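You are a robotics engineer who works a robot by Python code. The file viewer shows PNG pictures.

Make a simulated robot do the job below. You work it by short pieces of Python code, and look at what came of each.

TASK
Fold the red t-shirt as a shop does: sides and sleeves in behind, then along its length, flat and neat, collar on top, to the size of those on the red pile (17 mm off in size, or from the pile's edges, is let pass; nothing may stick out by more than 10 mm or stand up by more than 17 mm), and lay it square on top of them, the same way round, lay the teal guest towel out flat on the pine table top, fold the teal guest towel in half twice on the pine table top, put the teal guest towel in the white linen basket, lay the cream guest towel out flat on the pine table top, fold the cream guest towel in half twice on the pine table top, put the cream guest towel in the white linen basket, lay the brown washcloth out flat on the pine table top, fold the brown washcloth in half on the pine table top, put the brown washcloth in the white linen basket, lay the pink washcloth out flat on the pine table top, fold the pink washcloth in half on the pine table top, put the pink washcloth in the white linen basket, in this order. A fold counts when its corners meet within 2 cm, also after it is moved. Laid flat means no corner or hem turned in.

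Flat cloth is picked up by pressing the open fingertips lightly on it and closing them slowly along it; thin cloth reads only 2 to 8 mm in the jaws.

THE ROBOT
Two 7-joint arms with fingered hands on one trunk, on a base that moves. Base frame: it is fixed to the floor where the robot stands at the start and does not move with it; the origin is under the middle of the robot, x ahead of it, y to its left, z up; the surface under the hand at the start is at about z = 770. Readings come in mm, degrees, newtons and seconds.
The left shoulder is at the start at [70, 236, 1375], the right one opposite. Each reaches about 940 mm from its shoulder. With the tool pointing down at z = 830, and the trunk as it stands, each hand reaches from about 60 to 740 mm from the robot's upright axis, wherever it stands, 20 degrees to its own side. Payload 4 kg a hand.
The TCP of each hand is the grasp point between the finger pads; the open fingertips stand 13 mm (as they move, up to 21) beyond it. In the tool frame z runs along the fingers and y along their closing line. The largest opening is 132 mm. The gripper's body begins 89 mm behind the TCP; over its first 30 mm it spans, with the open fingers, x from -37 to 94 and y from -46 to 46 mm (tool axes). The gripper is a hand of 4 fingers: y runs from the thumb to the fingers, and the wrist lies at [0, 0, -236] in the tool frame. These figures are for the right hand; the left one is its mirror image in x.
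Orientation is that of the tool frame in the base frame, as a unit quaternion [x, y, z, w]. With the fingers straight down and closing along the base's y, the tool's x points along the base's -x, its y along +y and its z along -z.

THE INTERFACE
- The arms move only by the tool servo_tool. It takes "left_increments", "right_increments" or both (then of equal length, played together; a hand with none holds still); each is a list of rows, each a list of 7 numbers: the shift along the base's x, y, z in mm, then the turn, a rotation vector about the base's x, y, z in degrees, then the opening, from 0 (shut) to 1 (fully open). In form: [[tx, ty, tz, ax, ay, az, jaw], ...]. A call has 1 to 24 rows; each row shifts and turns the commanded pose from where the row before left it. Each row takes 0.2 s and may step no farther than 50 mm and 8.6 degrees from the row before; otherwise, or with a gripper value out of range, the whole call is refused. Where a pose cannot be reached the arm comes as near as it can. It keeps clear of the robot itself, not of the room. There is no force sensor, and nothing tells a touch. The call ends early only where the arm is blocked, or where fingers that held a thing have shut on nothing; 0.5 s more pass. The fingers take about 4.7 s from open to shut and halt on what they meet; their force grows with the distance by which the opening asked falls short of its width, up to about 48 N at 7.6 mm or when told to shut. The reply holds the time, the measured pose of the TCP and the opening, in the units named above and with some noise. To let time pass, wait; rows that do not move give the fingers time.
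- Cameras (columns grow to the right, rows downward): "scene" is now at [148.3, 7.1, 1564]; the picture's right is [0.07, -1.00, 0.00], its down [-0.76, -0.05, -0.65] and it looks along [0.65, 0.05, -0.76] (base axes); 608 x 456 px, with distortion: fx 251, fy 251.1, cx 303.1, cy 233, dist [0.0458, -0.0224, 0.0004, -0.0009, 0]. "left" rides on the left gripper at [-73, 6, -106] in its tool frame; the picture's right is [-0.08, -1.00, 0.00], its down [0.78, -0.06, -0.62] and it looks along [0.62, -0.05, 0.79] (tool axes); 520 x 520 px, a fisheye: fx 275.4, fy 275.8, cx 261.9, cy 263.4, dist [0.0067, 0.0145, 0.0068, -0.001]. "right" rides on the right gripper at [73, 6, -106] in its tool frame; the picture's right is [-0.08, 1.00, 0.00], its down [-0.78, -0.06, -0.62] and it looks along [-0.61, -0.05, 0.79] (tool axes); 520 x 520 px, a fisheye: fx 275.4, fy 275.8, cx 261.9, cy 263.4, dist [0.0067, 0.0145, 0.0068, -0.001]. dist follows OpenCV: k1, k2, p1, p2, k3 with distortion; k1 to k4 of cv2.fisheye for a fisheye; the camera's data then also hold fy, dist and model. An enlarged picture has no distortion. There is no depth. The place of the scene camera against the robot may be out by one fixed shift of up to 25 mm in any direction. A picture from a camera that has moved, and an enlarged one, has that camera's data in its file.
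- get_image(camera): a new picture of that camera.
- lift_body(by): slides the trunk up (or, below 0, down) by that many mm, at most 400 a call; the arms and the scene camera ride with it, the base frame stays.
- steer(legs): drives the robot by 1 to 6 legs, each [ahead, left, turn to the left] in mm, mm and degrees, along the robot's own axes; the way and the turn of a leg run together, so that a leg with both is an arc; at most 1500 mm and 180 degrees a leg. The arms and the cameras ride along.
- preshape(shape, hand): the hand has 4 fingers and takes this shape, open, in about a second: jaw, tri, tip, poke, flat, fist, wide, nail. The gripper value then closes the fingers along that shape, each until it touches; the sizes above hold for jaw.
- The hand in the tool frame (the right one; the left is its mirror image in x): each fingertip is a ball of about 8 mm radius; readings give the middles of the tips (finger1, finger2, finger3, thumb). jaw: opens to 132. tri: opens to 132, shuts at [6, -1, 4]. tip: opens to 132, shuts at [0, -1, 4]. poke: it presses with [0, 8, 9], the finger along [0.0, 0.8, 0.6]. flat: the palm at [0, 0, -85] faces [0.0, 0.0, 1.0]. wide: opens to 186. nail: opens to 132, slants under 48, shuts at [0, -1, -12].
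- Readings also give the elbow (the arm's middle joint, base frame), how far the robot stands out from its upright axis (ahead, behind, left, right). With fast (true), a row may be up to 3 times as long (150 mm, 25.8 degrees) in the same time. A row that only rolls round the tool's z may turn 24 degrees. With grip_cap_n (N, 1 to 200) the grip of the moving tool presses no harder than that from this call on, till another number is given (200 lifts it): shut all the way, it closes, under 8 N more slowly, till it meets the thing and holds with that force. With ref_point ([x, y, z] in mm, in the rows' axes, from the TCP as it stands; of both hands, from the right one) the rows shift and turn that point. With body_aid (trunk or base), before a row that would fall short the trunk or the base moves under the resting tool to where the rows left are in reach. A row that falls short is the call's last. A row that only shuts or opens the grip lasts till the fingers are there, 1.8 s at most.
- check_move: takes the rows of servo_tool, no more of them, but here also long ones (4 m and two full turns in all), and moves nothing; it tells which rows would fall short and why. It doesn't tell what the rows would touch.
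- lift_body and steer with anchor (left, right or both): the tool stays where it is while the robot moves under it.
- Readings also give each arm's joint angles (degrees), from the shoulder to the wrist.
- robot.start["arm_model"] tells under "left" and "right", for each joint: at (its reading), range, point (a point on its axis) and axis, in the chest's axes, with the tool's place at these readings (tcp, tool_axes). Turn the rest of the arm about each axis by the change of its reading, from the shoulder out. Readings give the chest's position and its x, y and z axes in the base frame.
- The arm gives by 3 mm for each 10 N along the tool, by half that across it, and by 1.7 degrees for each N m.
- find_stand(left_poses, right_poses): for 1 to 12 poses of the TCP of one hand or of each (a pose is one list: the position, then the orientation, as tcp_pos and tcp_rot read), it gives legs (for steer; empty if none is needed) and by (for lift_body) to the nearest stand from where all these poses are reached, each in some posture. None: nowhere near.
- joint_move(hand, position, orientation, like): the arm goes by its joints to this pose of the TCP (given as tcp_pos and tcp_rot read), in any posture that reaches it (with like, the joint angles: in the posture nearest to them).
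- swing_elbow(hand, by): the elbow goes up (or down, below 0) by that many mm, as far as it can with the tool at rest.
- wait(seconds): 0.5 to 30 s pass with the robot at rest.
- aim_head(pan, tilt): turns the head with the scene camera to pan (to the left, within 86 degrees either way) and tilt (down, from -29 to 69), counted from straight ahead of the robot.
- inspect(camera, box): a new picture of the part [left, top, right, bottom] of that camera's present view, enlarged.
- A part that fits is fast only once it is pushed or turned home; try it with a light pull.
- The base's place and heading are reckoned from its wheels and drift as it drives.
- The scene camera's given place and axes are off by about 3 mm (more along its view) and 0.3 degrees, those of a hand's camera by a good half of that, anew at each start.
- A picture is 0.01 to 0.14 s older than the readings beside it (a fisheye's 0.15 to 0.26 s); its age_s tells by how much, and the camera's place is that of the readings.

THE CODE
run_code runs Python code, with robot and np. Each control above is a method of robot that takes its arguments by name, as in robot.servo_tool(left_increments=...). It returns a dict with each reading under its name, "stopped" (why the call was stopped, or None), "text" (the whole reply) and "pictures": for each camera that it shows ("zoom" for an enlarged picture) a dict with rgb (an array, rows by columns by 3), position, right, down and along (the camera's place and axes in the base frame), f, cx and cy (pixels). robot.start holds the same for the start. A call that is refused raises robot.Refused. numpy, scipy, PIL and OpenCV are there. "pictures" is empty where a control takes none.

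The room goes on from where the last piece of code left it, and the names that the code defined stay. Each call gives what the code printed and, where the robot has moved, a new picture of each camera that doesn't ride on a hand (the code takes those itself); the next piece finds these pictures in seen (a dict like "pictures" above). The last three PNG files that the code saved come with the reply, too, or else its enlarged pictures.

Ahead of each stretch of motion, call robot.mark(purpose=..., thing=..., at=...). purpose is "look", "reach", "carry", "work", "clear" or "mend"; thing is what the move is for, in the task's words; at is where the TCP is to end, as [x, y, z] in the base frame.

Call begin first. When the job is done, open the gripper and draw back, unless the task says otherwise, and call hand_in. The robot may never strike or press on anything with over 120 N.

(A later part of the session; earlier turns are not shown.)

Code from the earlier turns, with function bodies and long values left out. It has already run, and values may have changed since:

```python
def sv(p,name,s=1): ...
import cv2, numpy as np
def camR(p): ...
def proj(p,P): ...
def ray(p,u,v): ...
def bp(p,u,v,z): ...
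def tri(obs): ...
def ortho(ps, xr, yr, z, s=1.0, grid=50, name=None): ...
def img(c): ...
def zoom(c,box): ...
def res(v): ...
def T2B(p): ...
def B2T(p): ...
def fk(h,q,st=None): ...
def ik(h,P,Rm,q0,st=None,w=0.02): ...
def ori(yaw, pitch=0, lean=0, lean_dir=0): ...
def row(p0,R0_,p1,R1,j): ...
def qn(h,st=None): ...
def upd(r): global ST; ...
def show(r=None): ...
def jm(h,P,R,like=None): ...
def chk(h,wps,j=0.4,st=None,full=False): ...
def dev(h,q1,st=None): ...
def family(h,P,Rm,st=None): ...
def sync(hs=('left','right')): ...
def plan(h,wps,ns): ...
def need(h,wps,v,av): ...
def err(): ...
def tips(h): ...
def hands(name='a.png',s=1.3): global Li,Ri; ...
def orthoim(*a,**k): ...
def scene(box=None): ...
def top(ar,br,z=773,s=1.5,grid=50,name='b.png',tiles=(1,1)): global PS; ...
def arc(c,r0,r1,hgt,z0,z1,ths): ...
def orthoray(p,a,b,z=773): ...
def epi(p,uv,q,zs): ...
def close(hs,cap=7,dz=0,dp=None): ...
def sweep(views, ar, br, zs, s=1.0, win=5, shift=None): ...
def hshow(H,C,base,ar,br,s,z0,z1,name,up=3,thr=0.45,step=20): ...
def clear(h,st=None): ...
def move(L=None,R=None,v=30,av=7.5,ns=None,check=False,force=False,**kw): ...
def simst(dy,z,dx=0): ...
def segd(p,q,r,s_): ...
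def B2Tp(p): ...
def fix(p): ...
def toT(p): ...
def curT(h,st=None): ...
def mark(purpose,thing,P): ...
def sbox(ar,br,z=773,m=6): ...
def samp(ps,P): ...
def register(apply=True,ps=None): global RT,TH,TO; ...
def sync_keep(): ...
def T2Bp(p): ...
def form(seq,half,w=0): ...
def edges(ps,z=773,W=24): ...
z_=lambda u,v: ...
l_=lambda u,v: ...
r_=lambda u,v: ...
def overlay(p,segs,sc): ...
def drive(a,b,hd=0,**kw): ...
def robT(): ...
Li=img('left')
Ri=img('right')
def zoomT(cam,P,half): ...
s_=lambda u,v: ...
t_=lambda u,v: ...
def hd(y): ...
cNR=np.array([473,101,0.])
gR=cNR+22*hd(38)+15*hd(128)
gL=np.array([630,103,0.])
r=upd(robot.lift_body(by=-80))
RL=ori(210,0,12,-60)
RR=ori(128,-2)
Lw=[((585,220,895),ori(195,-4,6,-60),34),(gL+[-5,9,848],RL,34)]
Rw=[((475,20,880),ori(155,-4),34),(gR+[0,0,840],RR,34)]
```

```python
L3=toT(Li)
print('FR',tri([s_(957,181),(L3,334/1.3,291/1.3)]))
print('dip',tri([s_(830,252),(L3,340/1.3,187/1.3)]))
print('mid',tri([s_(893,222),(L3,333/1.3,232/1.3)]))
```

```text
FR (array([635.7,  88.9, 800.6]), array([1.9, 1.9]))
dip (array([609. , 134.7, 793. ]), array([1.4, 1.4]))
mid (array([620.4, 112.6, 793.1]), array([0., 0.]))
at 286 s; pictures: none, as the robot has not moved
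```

```python
gL=np.array([626,106,0.]);gR=cNR+21*hd(38)+11*hd(128)
move(L=[(gL+[-1,2,810],RL,32),(gL+[0,0,792.5],RL,32)],R=[(gR+[0,0,805],RR,29),(gR+[0,0,785.5],RR,28)],v=[18,8])
hands('b.png')
close(['left','right'])
hands('a.png')
```

```text
left T [626.7 105.9 793.6] err [ 0.7 -0.1  1.1] ang 0.3 w 30.7 q [76, 4, -105, 58, -58, -2, -6]
right T [483.6 123.4 786.5] err [0.8 0.8 1. ] ang 0.2 w 28.1 q [79, 8, -112, 86, -67, -11, 42]
left T [626.9 106.  792.5] err [ 0.9  0.  -0. ] ang 0.3 w 15.9 q [76, 4, -105, 58, -57, -3, -6]
right T [483.7 123.4 785.6] err [0.9 0.8 0.1] ang 0.2 w 9.6 q [79, 8, -112, 86, -67, -11, 42]
left w 7.4 [[-23.0, 10.5, 4.1], [0.0, 10.7, 4.9], [23.2, 9.3, 3.8], [-0.3, -8.9, 1.7]]
right w 0.7 [[22.9, 5.9, 4.4], [0.5, 8.3, 4.2], [-22.8, 5.8, 4.2], [-0.1, -4.6, 0.2]]
at 292 s; pictures: scene, b.png, a.png
```

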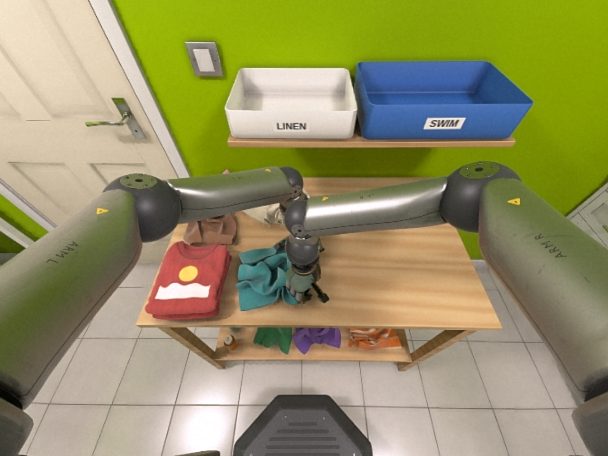

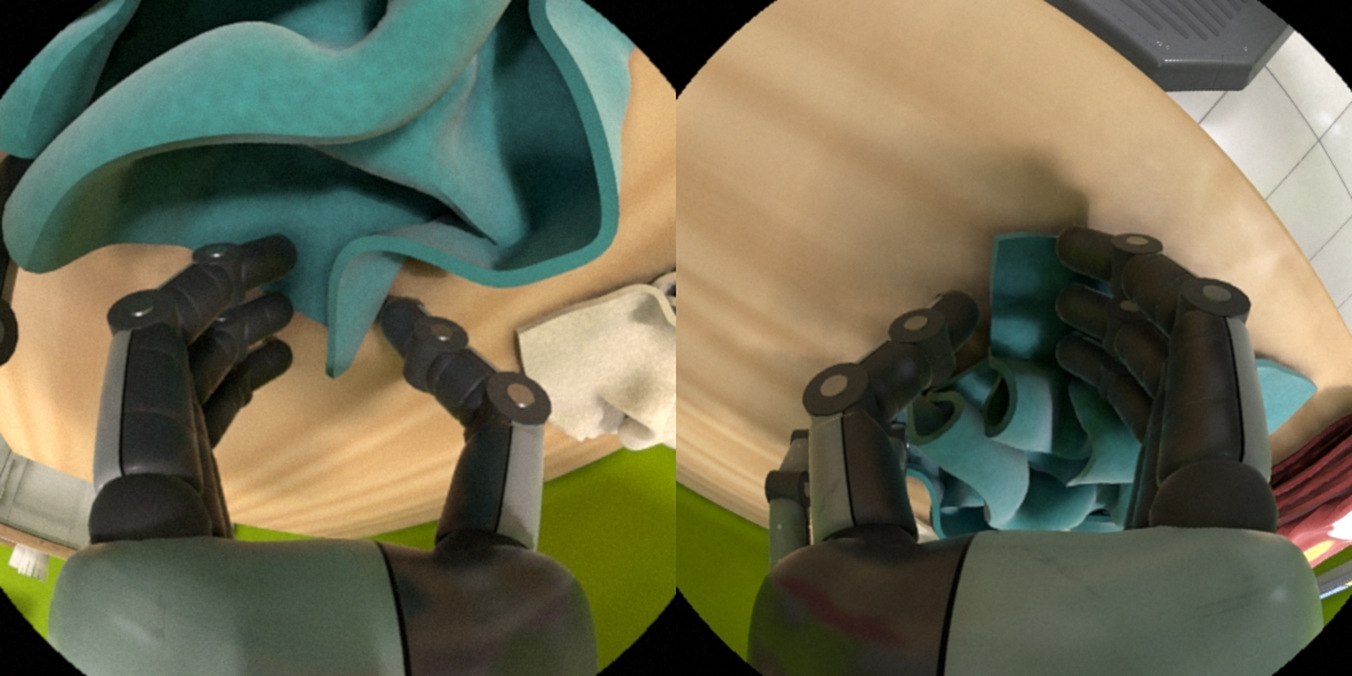

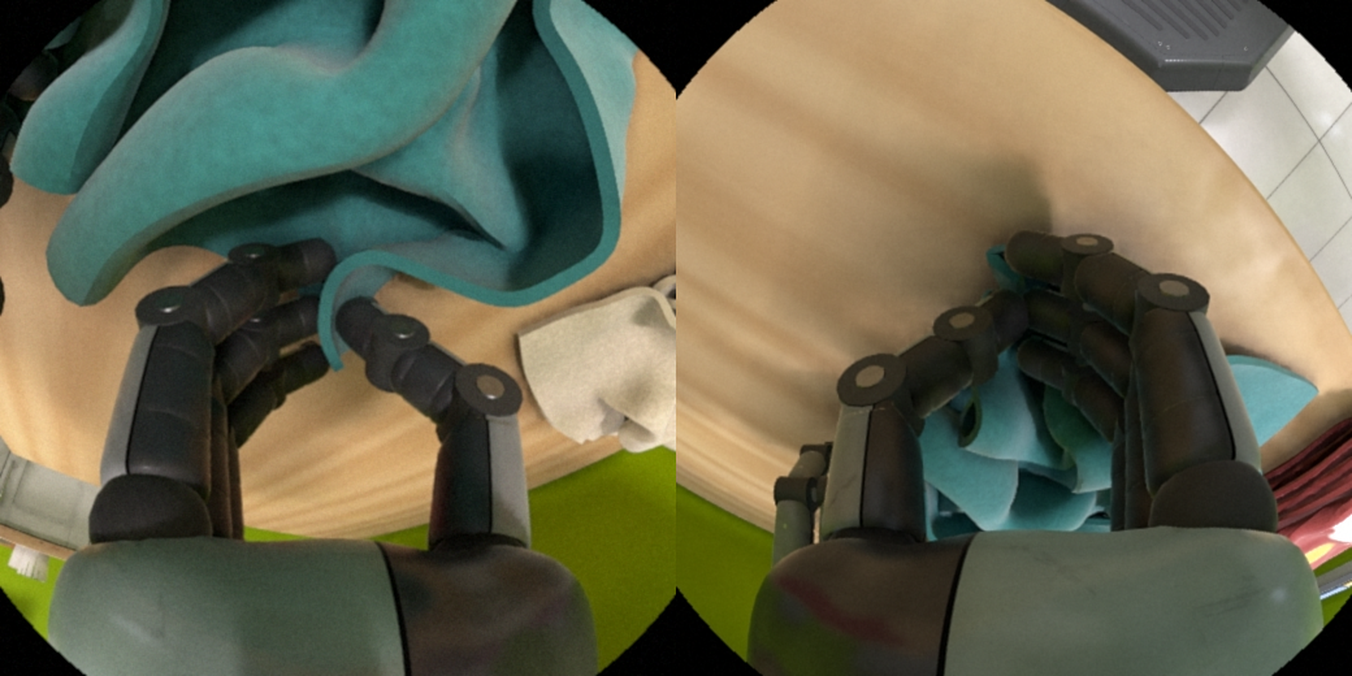

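```python
zr=toT(zoom('right',[170,140,340,310])); sv(zr,'a.png',1.6)
sv(orthoim(toT(Ri),(430,550),(50,170),778,5,grid=10),'b.png',1)
print(tips('right'))
```

```text
[[462.2 113.8 780.9]
 [478.4 129.5 781. ]
 [498.3 141.8 781.1]
 [486.7 119.8 785.5]]
at 292 s; pictures: a.png, b.png
```

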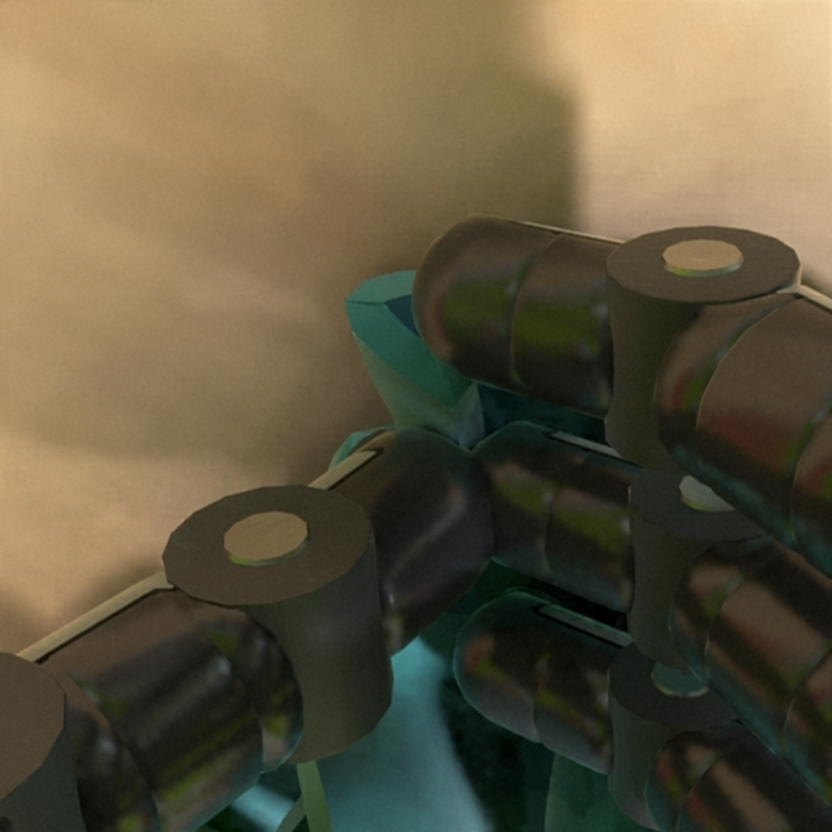

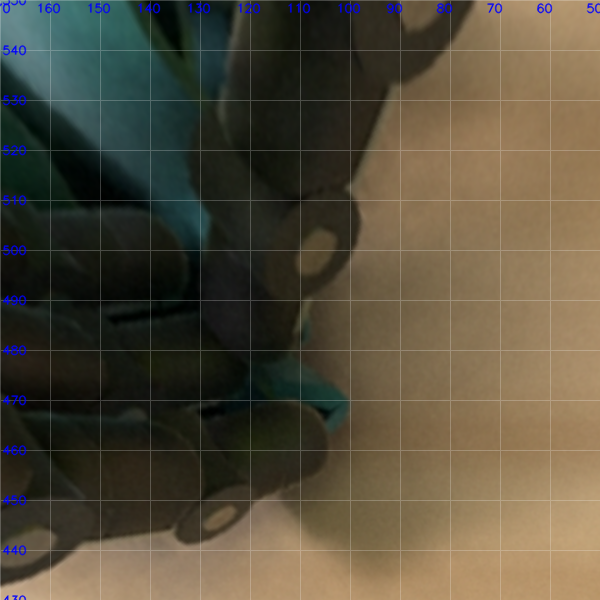

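```python
mark('mend','teal guest towel',gR+[0,0,810])
move(R=[(gR+[0,0,788],ori(128,2),16),(gR+[0,0,815],ori(128,4),38)],ns=[3,5])
hands('a.png')
sv(orthoim(toT(Ri),(430,550),(50,170),778,5,grid=10),'b.png',1)
```

```text
left T [627.  106.2 792.4] err [ 1.   0.2 -0.1] ang 0.3 w 4.1 q [76, 4, -105, 58, -57, -3, -6]
right T [484.2 123.3 814.6] err [ 1.4  0.7 -0.4] ang 0.3 w 37.7 q [81, 12, -108, 90, -67, -6, 39]
at 295 s; pictures: scene, a.png, b.png
```

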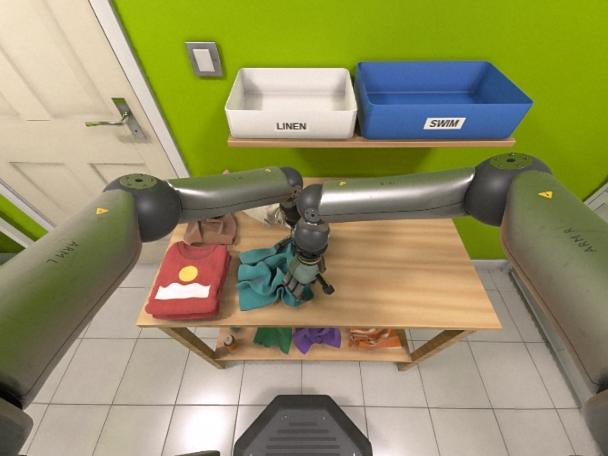

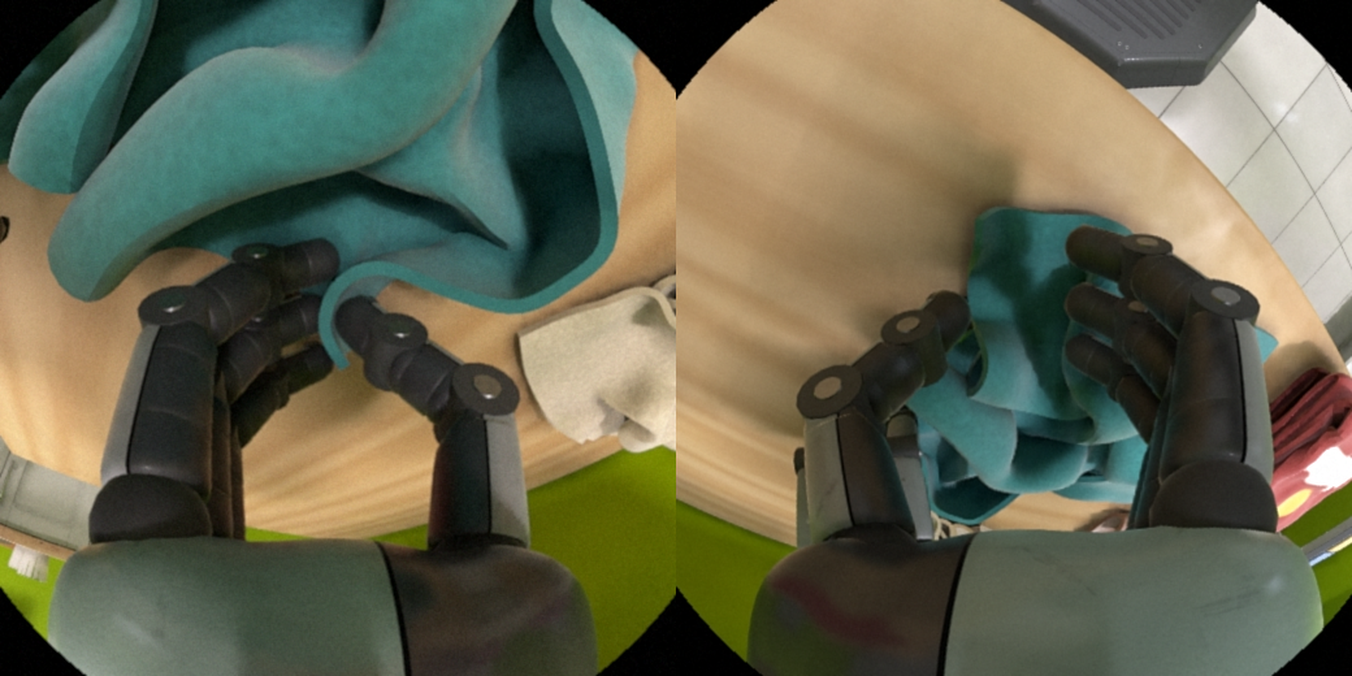

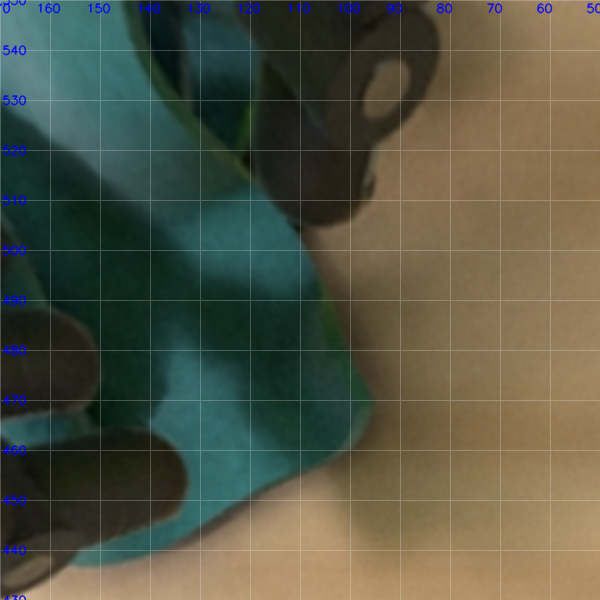

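```python
gR=np.array([474,132,0.]);RR=ori(122,4)
move(R=[(gR+[0,0,800],RR,34),(gR+[0,0,784.5],RR,33)],v=[14,8])
print(tips('right'))
hands('b.png')
close(['right'])
hands('a.png')
```

```text
left T [626.8 106.2 792.6] err [0.8 0.2 0.1] ang 0.3 w 3.7 q [76, 4, -105, 58, -57, -3, -6]
right T [474.9 133.1 786.8] err [0.9 1.1 2.3] ang 0.4 w 32.6 q [77, 11, -109, 87, -65, -9, 44]
[[442.2 142.3 783.1]
 [462.1 152.  783.4]
 [480.7 165.7 783.6]
 [488.4 111.8 781.4]]
left T [626.9 106.3 792.5] err [ 0.9  0.3 -0. ] ang 0.3 w 3.3 q [76, 4, -105, 58, -57, -3, -6]
right T [474.8 133.9 785.9] err [0.8 1.9 1.4] ang 0.3 w 16.6 q [77, 11, -109, 87, -65, -9, 44]
right w 8.5 [[23.0, 10.5, 4.2], [-0.6, 12.6, 5.4], [-23.3, 10.1, 3.9], [-0.1, -8.4, 0.6]]
at 301 s; pictures: scene, b.png, a.png
```

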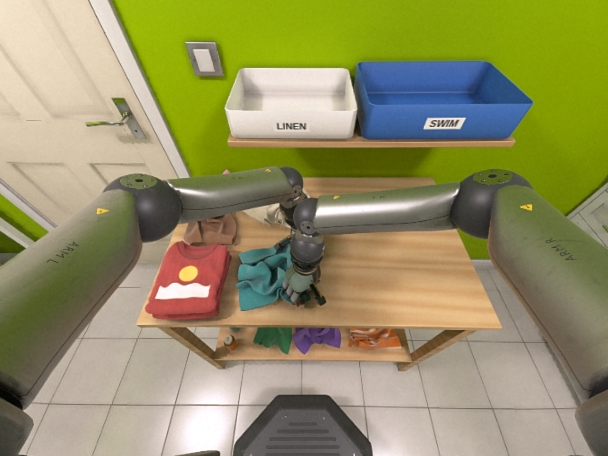

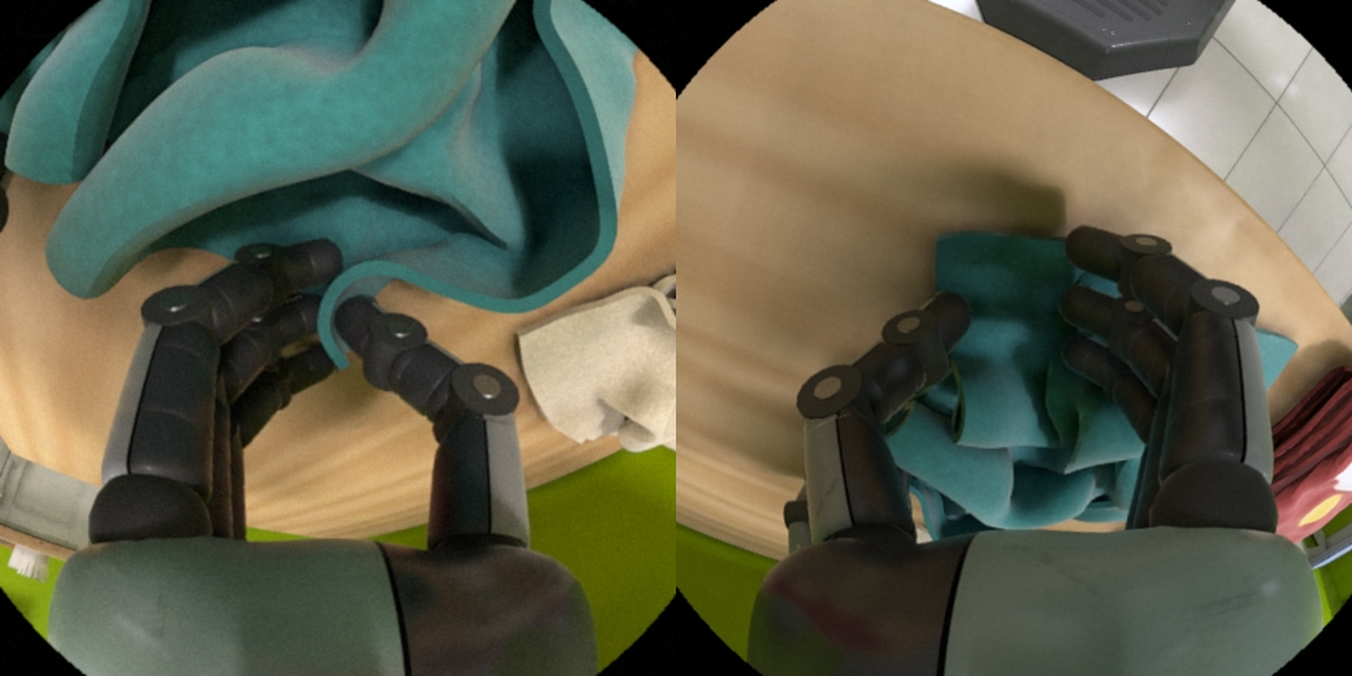

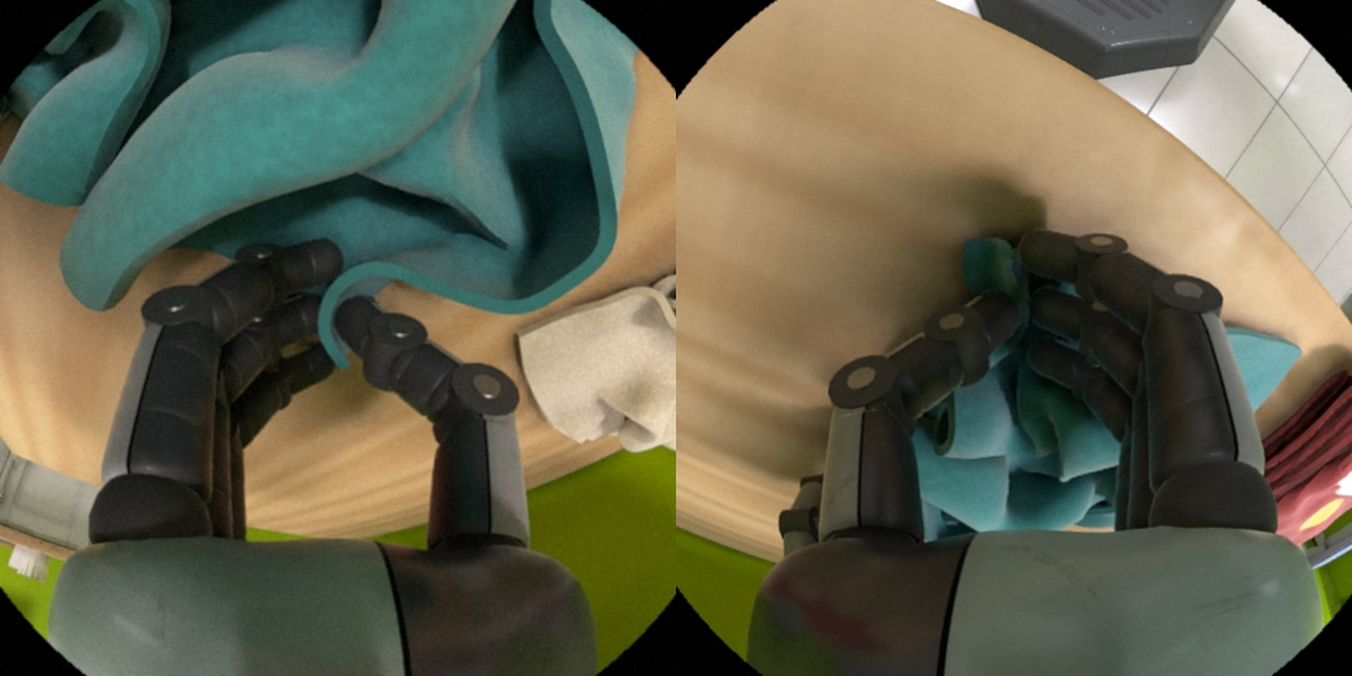

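```python
mark('carry','teal guest towel',(480,110,1105))
Lw=[((622,106,825),ori(208,0,10,-60),0),((590,105,905),ori(198,0,10,-80),0),((525,108,1015),ori(188,0,10,-90),0),((480,110,1105),ori(180,0,10,-90),0)]
Rw=[((472,120,820),ori(126,3),0),((470,40,900),ori(148,0,4,90),0),((475,-130,1015),ori(170,0,10,90),0),((480,-270,1105),ori(180,0,10,90),0)]
move(L=Lw,R=Rw,v=[12,24,30,28])
hands('a.png')
Z=scene([230,150,530,375]);sv(Z,'b.png',1.7)
```

```text
left T [ 480.3  110.2 1104.2] err [ 0.3  0.2 -0.8] ang 0.2 w 3.3 q [116, 17, -100, 107, -70, 22, 3]
right T [ 480.9 -268.3 1105.6] err [0.9 1.7 0.6] ang 0.1 w 3.0 q [142, 67, -134, 106, -84, 27, -56]
at 309 s; pictures: scene, a.png, b.png
```

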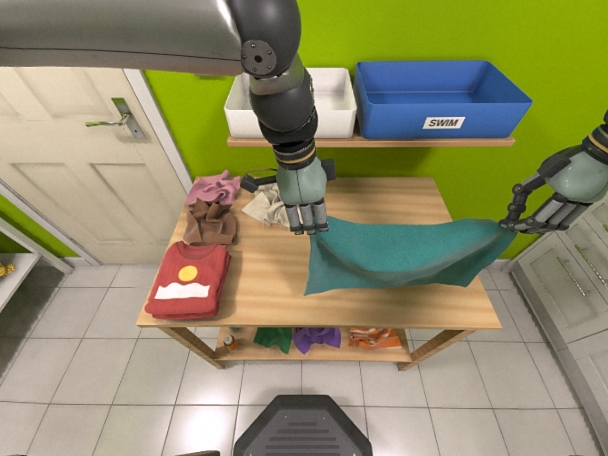

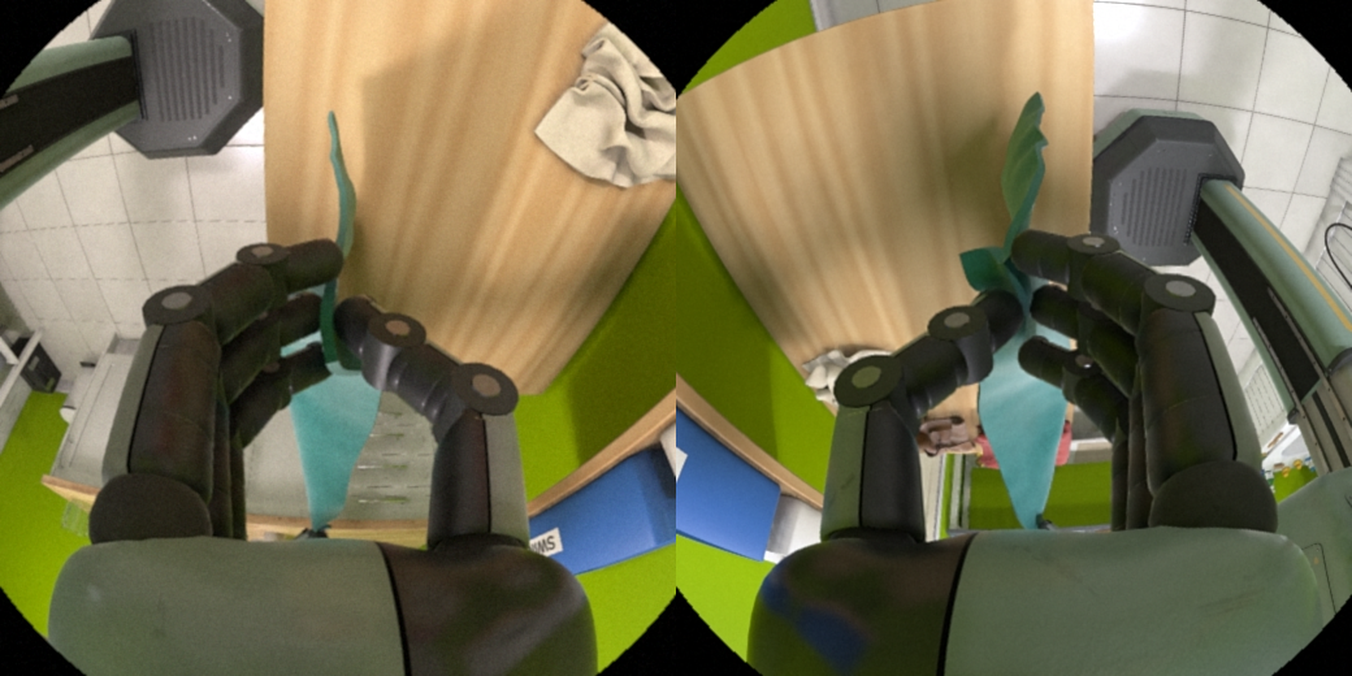

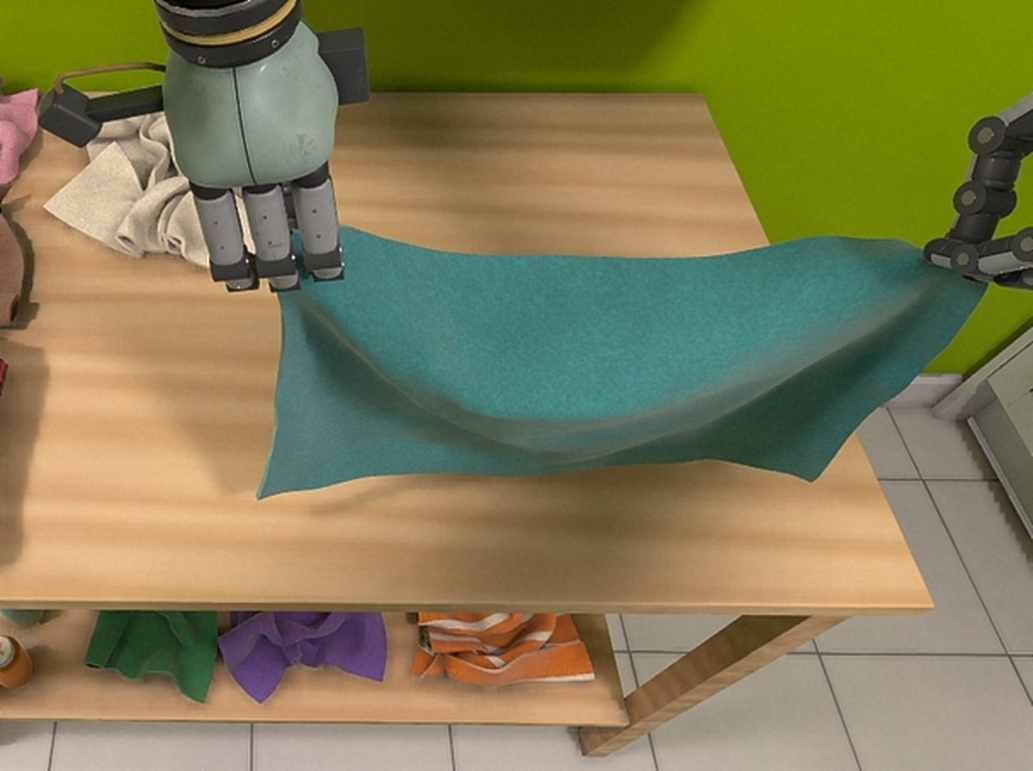

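```python
L3,R3=toT(Li),toT(Ri)
bl=tri([(Z,259/1.7,498/1.7),(L3,332/1.3,112/1.3)]);br=tri([(Z,812/1.7,482/1.7),(R3,(1038-676)/1.3,94/1.3)])
print(bl,br,np.linalg.norm(bl[0]-br[0]))
def onplane_a(p,u,v,a):
    d=ray(p,u,v);o=np.array(p['position'],float);return o+d*(a-o[0])/d[0]
for u,v in [(345,227),(450,252),(600,257),(740,252),(830,236),(920,250)]: print(onplane_a(Z,u/1.7,v/1.7,490))
zl=toT(zoom('left',[170,170,340,340]));zr=toT(zoom('right',[170,140,340,310])); sv(np.hstack([zl['rgb'],zr['rgb']]),'a.png',1.3)
```

```text
(array([465.7, 122.5, 796.1]), array([2.3, 2.3])) (array([ 456.3, -302.7,  844.3]), array([3., 3.])) 428.01277276505783
[ 490.    76.7 1101.8]
[ 490.    14.2 1080.4]
[ 490.   -73.8 1076.5]
[ 490.  -152.9 1081.5]
[ 490.  -197.3 1095.9]
[ 490. -255. 1084.]
at 309 s; pictures: a.png
```

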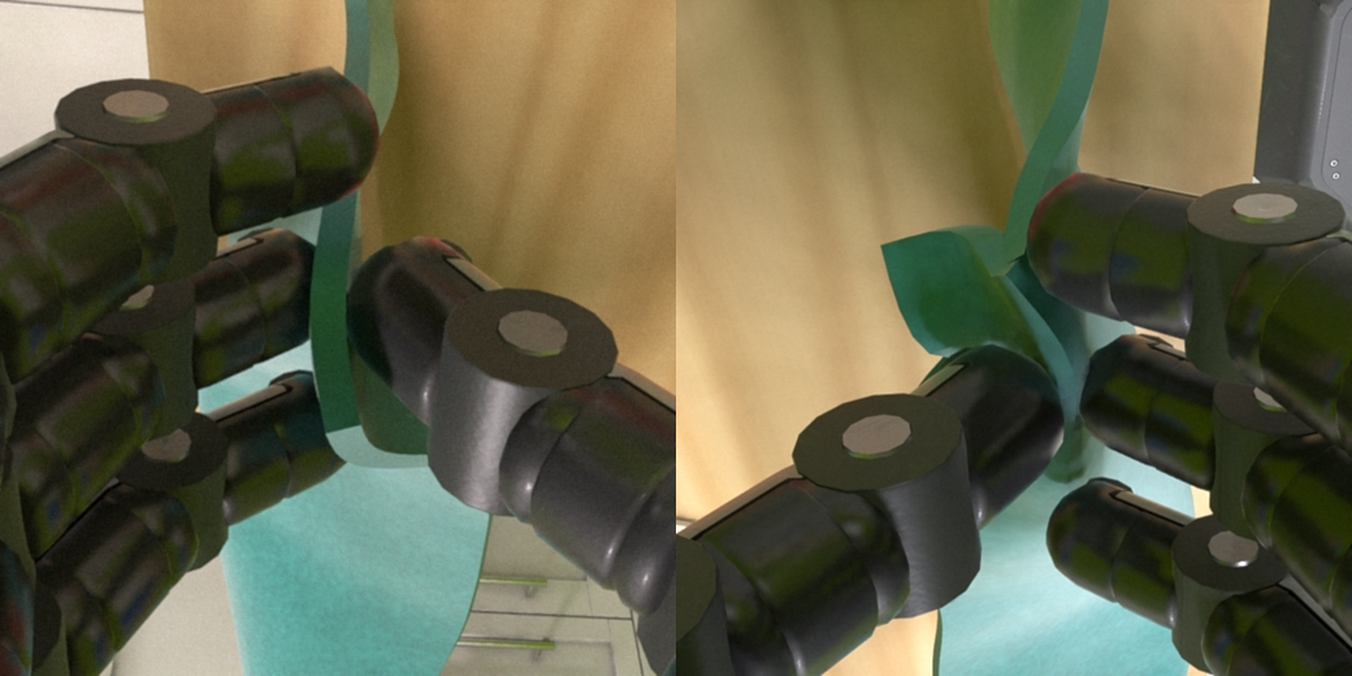

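```python
mark('carry','teal guest towel',(690,88,805))
RLl=lambda p,l=8:ori(180,p,l,-90);RRl=lambda p,l=8:ori(180,p,l,90)
Lw=[((385,92,1095),RLl(0),0),((372,88,1055),RLl(0),0),((450,88,1045),RLl(0),0),((530,88,1000),RLl(0),0),((600,88,935),RLl(0),0),((660,88,860),RLl(-2,5),0),((688,88,812),RLl(-4,0),0)]
Rw=[((385,-297,1055),RRl(0),0),((372,-304,1008),RRl(0),0),((440,-305,1000),RRl(0),0),((510,-305,965),RRl(0),0),((570,-305,910),RRl(0),0),((622,-305,848),RRl(0,5),0),((648,-305,806),RRl(0,0),0)]
move(L=Lw,R=Rw,v=[26,18,22,26,26,22,14])
hands('a.png')
top((370,780),(-420,180),z=776,s=1.9,grid=50,tiles=(1,2));
print(clear('left'),clear('right'))
```

```text
Traceback (most recent call last):
  File "code124", line 5, in <module>
    move(L=Lw,R=Rw,v=[26,18,22,26,26,22,14])
    ~~~~^^^^^^^^^^^^^^^^^^^^^^^^^^^^^^^^^^^^
  File "code63", line 17, in move
    if not ok and not force: raise RuntimeError(t)
                             ^^^^^^^^^^^^^^^^^^^^^
RuntimeError: left hand would fall short: row 7 (row 7: joint 2, 3 at its end (1 is at the shoulder); short by 16.0 mm and 2.0 degrees; another posture of the arm reaches the last pose; with body_aid the robot looks for a place from which the rows are in reach)
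right hand would fall short: row 1, 2 (row 1: joint 3, 5 at its end (1 is at the shoulder); short by 56.0 mm and 1.0 degrees; another posture of the arm reaches the last pose; with body_aid the robot looks for a place from which the rows are in reach)
at 309 s; pictures: scene
```

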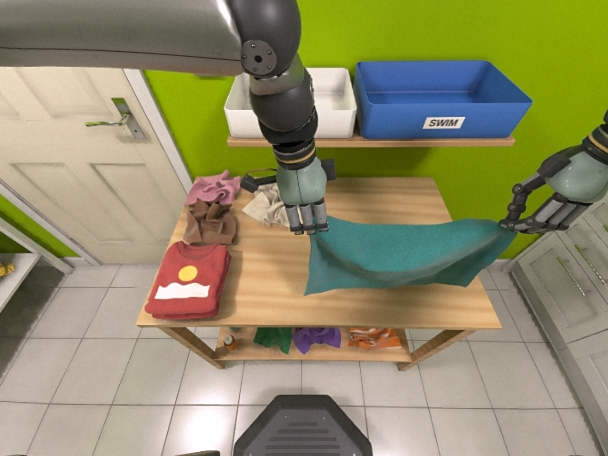

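```python
def cm(h,seq,d=(0,0,0)):
    # seq of (P,R); d = shift of robot (a,b,z)
    t=chk(h,[(np.array(P,float)-d,R) for P,R in seq],j=0)
    return 'ok' if 'every row' in t else t.split('short:')[1][:95]
for d in [(0,0,0),(0,0,-60),(0,-60,0),(0,-60,-60),(0,-120,0),(30,-60,0)]:
    print(d)
    print('  L lay/fold1',cm('left',[((450,88,1045),ori(180)),((600,88,935),ori(180)),((700,88,788),ori(180)),((560,88,930),ori(180,-20)),((410,80,800),ori(180,-45))],d))
    print('  R lay/fold1',cm('right',[((480,-300,1040),ori(180)),((372,-304,1008),ori(180,5)),((570,-305,910),ori(180)),((690,-330,786),ori(180)),((560,-330,930),ori(180,-20)),((410,-330,800),ori(180,-45))],d))
    print('  R fold2',cm('right',[((500,-300,900),ori(150)),((475,-335,790),ori(90)),((475,-120,1000),ori(90,-15)),((475,85,810),ori(90,-35))],d))
```

```text
(0, 0, 0)
  L lay/fold1  row 3, 5 (row 3: joint 2, 3 at its end (1 is at the shoulder); short by 63.0 mm and 0.0 degree
  R lay/fold1  row 2, 4 (row 2: joint 3, 5 at its end (1 is at the shoulder); short by 35.0 mm and 1.0 degree
  R fold2  row 4 (row 4: the arm would meet the other arm; short by 198.0 mm and 14.0 degrees; the last p
(0, 0, -60)
  L lay/fold1  row 3, 5 (row 3: joint 2, 3 at its end (1 is at the shoulder); short by 44.0 mm and 0.0 degree
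  R lay/fold1  row 2, 3 (row 2: joint 3, 5 at its end (1 is at the shoulder); short by 82.0 mm and 3.0 degree
  R fold2  row 4 (row 4: the arm would meet the other arm; short by 186.0 mm and 13.0 degrees; the last p
(0, -60, 0)
  L lay/fold1  row 3, 5 (row 3: joint 3 at its end (1 is at the shoulder); short by 34.0 mm and 0.0 degrees; 
  R lay/fold1 ok
  R fold2  row 4 (row 4: the arm would meet the other arm; short by 239.0 mm and 17.0 degrees; no clear p
(0, -60, -60)
  L lay/fold1  row 3, 5 (row 3: joint 3 at its end (1 is at the shoulder); short by 12.0 mm and 0.0 degrees; 
  R lay/fold1  row 2 (row 2: joint 3, 5 at its end (1 is at the shoulder); short by 5.0 mm and 0.0 degrees; a
  R fold2  row 4 (row 4: the arm would meet the other arm; short by 237.0 mm and 17.0 degrees; no clear p
(0, -120, 0)
  L lay/fold1  row 3, 5 (row 3: joint 3 at its end (1 is at the shoulder); short by 9.0 mm and 0.0 degrees; a
  R lay/fold1 ok
  R fold2  row 3, 4 (row 3: the arm would meet the other arm; short by 16.0 mm and 1.0 degrees; no clear 
(30, -60, 0)
  L lay/fold1  row 5 (row 5: joint 2, 5 at its end (1 is at the shoulder); short by 31.0 mm and 4.0 degrees; 
  R lay/fold1 ok
  R fold2  row 4 (row 4: the arm would meet the other arm; short by 237.0 mm and 17.0 degrees; no clear p
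at 309 s; pictures: scene
```

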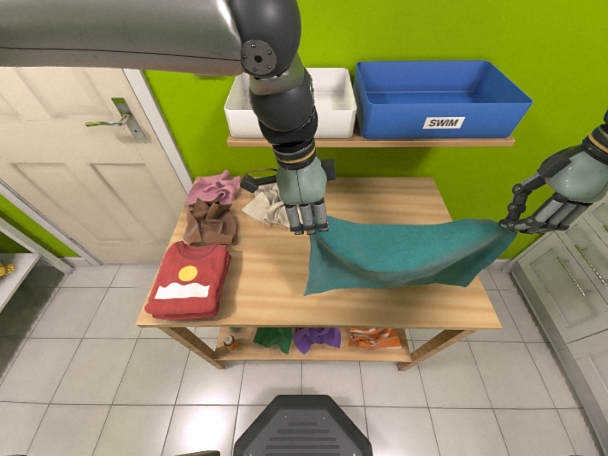

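```python
for d in [(0,-235,0),(0,-235,-30),(15,-235,0)]:
    print(d)
    print('  L lay/fold1',cm('left',[((480,100,1095),ori(180)),((372,88,1055),ori(180,5)),((450,88,1045),ori(180)),((600,88,935),ori(180)),((700,88,788),ori(180)),((725,88,792),ori(180,-8)),((560,88,930),ori(180,-20)),((410,80,800),ori(180,-45))],d))
    print('  R lay/fold1',cm('right',[((480,-300,1040),ori(180)),((372,-304,1008),ori(180,5)),((570,-305,910),ori(180)),((700,-330,786),ori(180)),((560,-330,930),ori(180,-20)),((410,-330,800),ori(180,-45))],d))
```

```text
(0, -235, 0)
  L lay/fold1  row 8 (row 8: joint 3 at its end (1 is at the shoulder); short by 34.0 mm and 4.0 degrees; ano
  R lay/fold1 ok
(0, -235, -30)
  L lay/fold1 ok
  R lay/fold1 ok
(15, -235, 0)
  L lay/fold1 ok
  R lay/fold1 ok
at 309 s; pictures: scene
```

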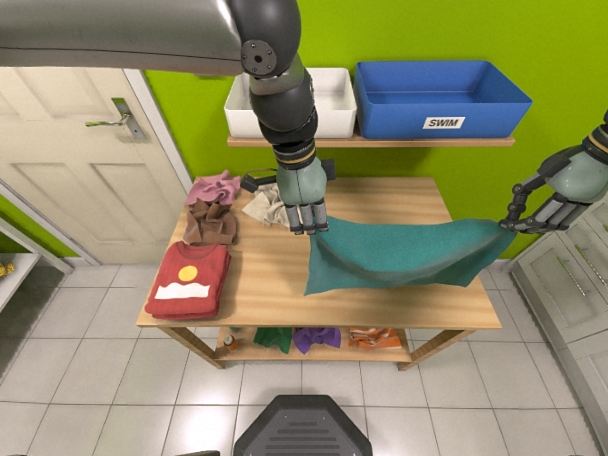

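```python
mark('carry','teal guest towel',(690,88,805))
drive(28,-112,0,anchor='both')
err()
v=register(True)
```

```text
leg [   9.1 -240.8   -0.4] stopped None now [  26.  -108.6    0.3]
left T [ 479.6  115.  1103.9] err [0. 0. 0.] ang 0.0 w 3.3 q [121, 54, -106, 121, -79, 24, -22]
right T [ 483.5 -264.2 1105.5] err [0. 0. 0.] ang 0.0 w 3.0 q [129, 43, -117, 121, -66, 26, -11]
edges {'R': 37, 'L': 13, 'F': 31} da,db,mrad,dw [-2.3 -1.1  4.  -0.1] mad 0.36
at 316 s; pictures: scene, 818_zoom.png, 820_zoom.png, 822_zoom.png
```

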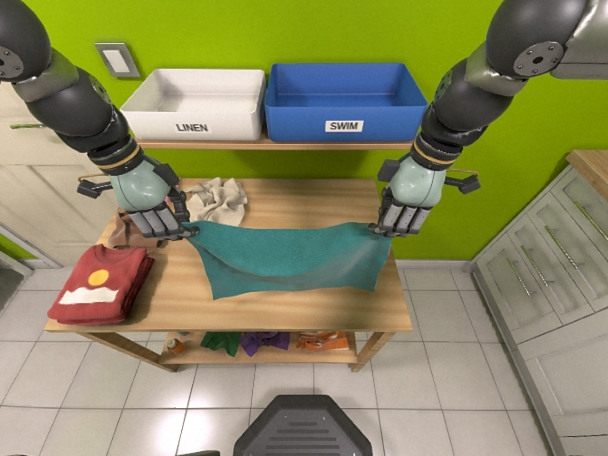

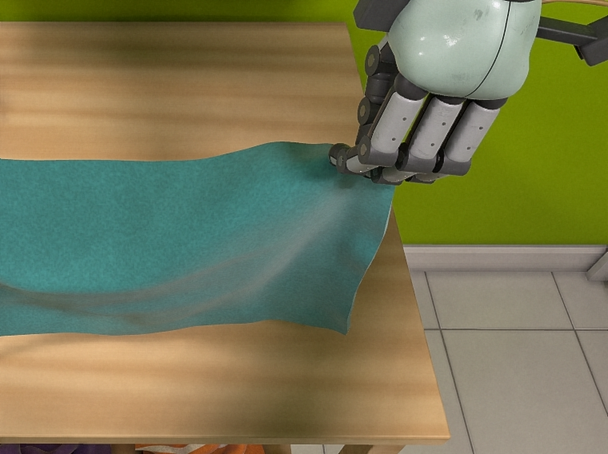

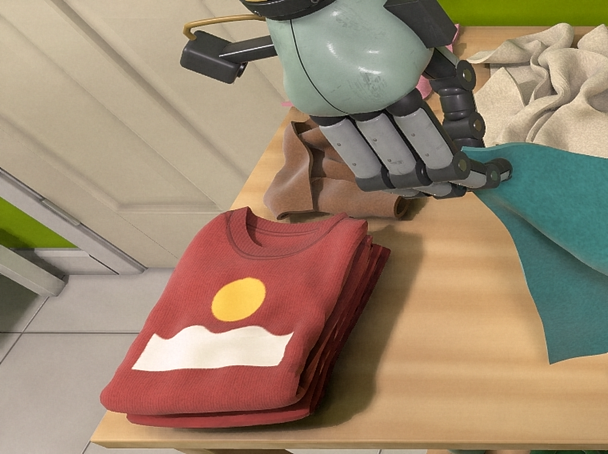

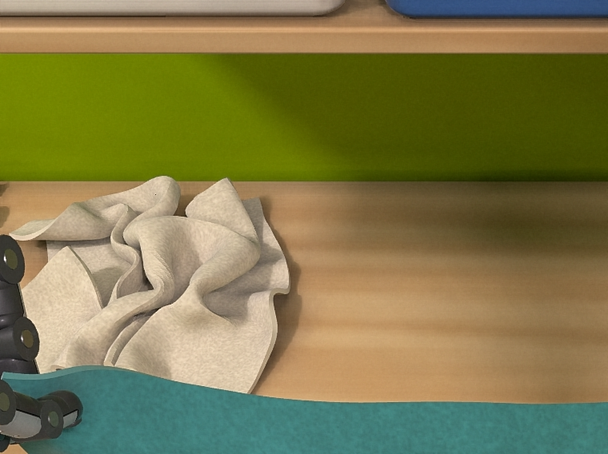

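```python
Lw=[((392,92,1095),RLl(3),0),((376,88,1055),RLl(5),0),((450,88,1045),RLl(2),0),((530,88,1000),RLl(0),0),((600,88,935),RLl(0),0),((660,88,860),RLl(-2,5),0),((688,88,812),RLl(-4,0),0)]
Rw=[((392,-297,1055),RRl(3),0),((376,-304,1008),RRl(5),0),((440,-305,1000),RRl(2),0),((510,-305,965),RRl(0),0),((570,-305,910),RRl(0),0),((622,-305,848),RRl(0,5),0),((648,-305,806),RRl(0,0),0)]
move(L=Lw,R=Rw,v=[26,18,22,26,26,22,14])
hands('a.png')
top((370,780),(-420,180),z=776,s=1.9,grid=50,tiles=(1,2));
print(clear('left'),clear('right'))
```

```text
left T [688.6  87.  812.9] err [ 0.6 -1.   0.9] ang 0.2 w 3.3 q [87, 17, -124, 59, -55, 12, -42]
right T [ 648.7 -306.1  805.9] err [ 0.7 -1.1 -0.1] ang 0.2 w 3.0 q [89, 20, -126, 66, -55, 13, -39]
[274.9  73.7  55.4  82.1 229.3 173.  119.8] [280.3  92.5  79.1 106.9 236.6 183.8 134.6]
at 323 s; pictures: scene, a.png, b.png
```

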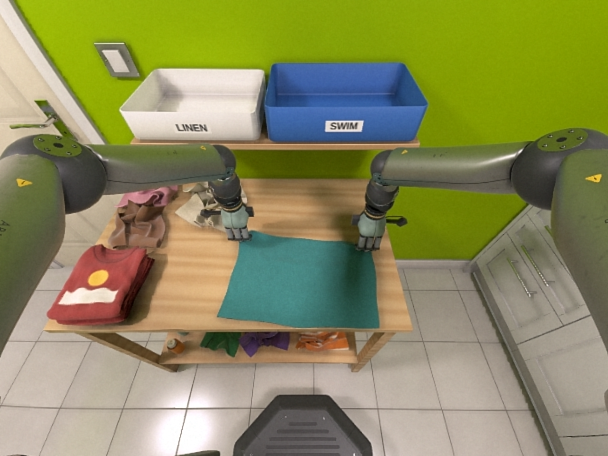

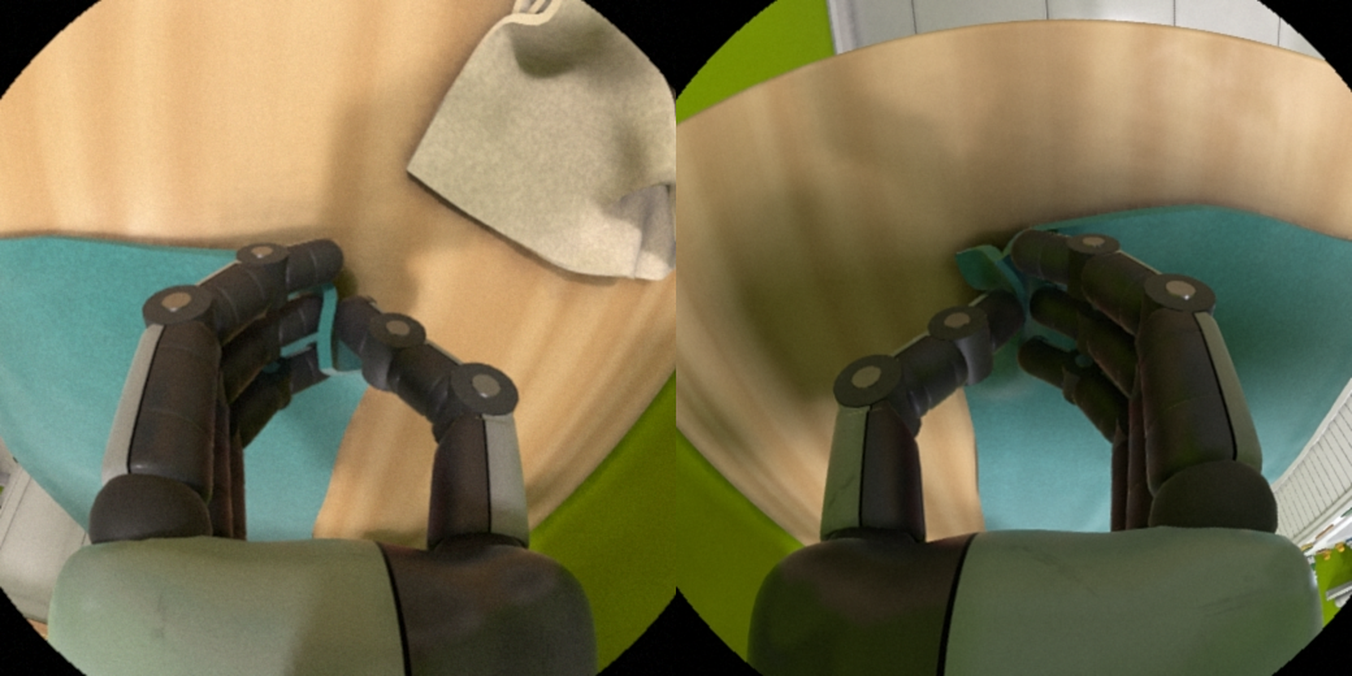

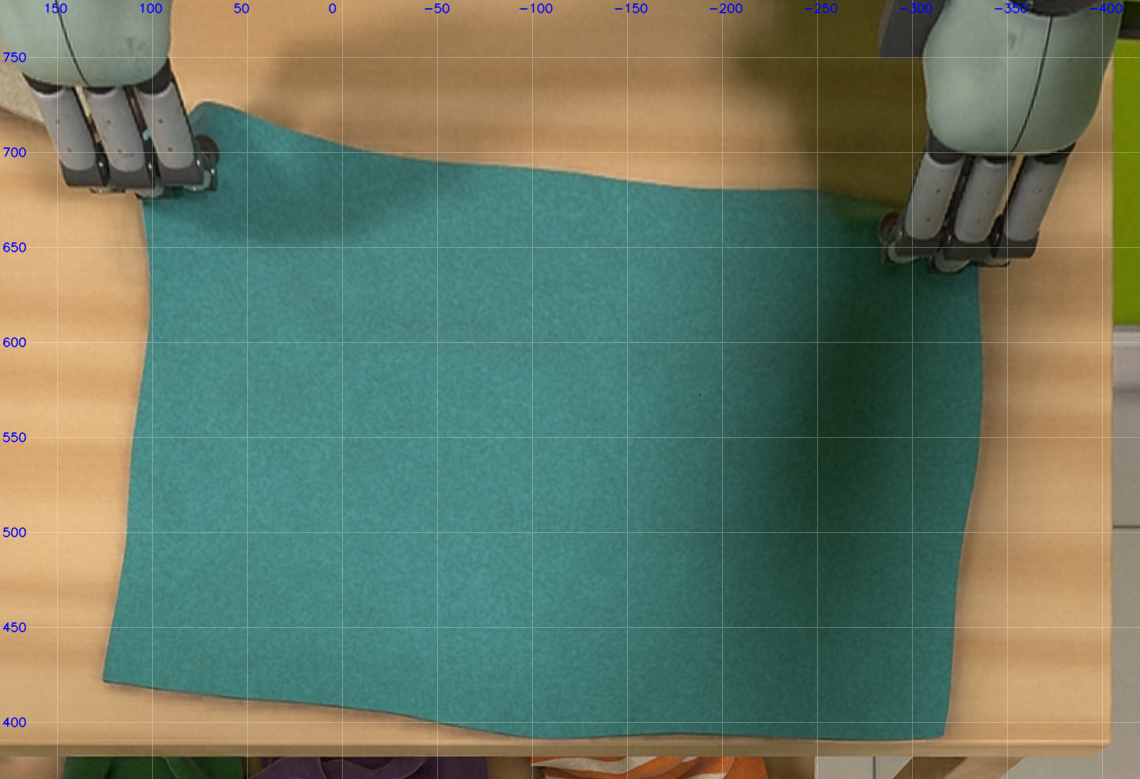

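```python
move(L=[((690,89,798),ori(180,-4),0),((692,89,792),ori(180,-4),0)],R=[((662,-306,795),ori(180,2),0),((668,-306,787),ori(180,4),0)],ns=[2,2])
mark('clear','teal guest towel',(712,89,815))
move(L=[((698,89,793),ori(180,-4),16),((704,89,793.5),ori(180,-4),30),((704,89,793.5),ori(180,-4),30)],R=[((675,-306,787),ori(180,4),17),((683,-306,787.5),ori(180,4),32),((683,-306,788),ori(180,4),32)],ns=[3,3,1])
hands('a.png')
top((370,780),(-420,180),z=776,s=1.9,grid=50,tiles=(1,2));
```

```text
left T [693.3  87.7 792.4] err [ 1.3 -1.3  0.4] ang 0.1 w 3.3 q [85, 14, -125, 54, -54, 13, -44]
right T [ 669.4 -307.2  787. ] err [ 1.4 -1.2 -0. ] ang 0.2 w 3.0 q [83, 11, -127, 45, -60, 22, -48]
left T [705.1  87.9 793.7] err [ 1.1 -1.1  0.2] ang 0.2 w 29.2 q [84, 12, -126, 49, -54, 15, -45]
right T [ 684.  -307.9  787.6] err [ 1.  -1.9 -0.4] ang 0.3 w 30.3 q [82, 7, -129, 38, -60, 27, -50]
at 328 s; pictures: scene, a.png, b.png
```

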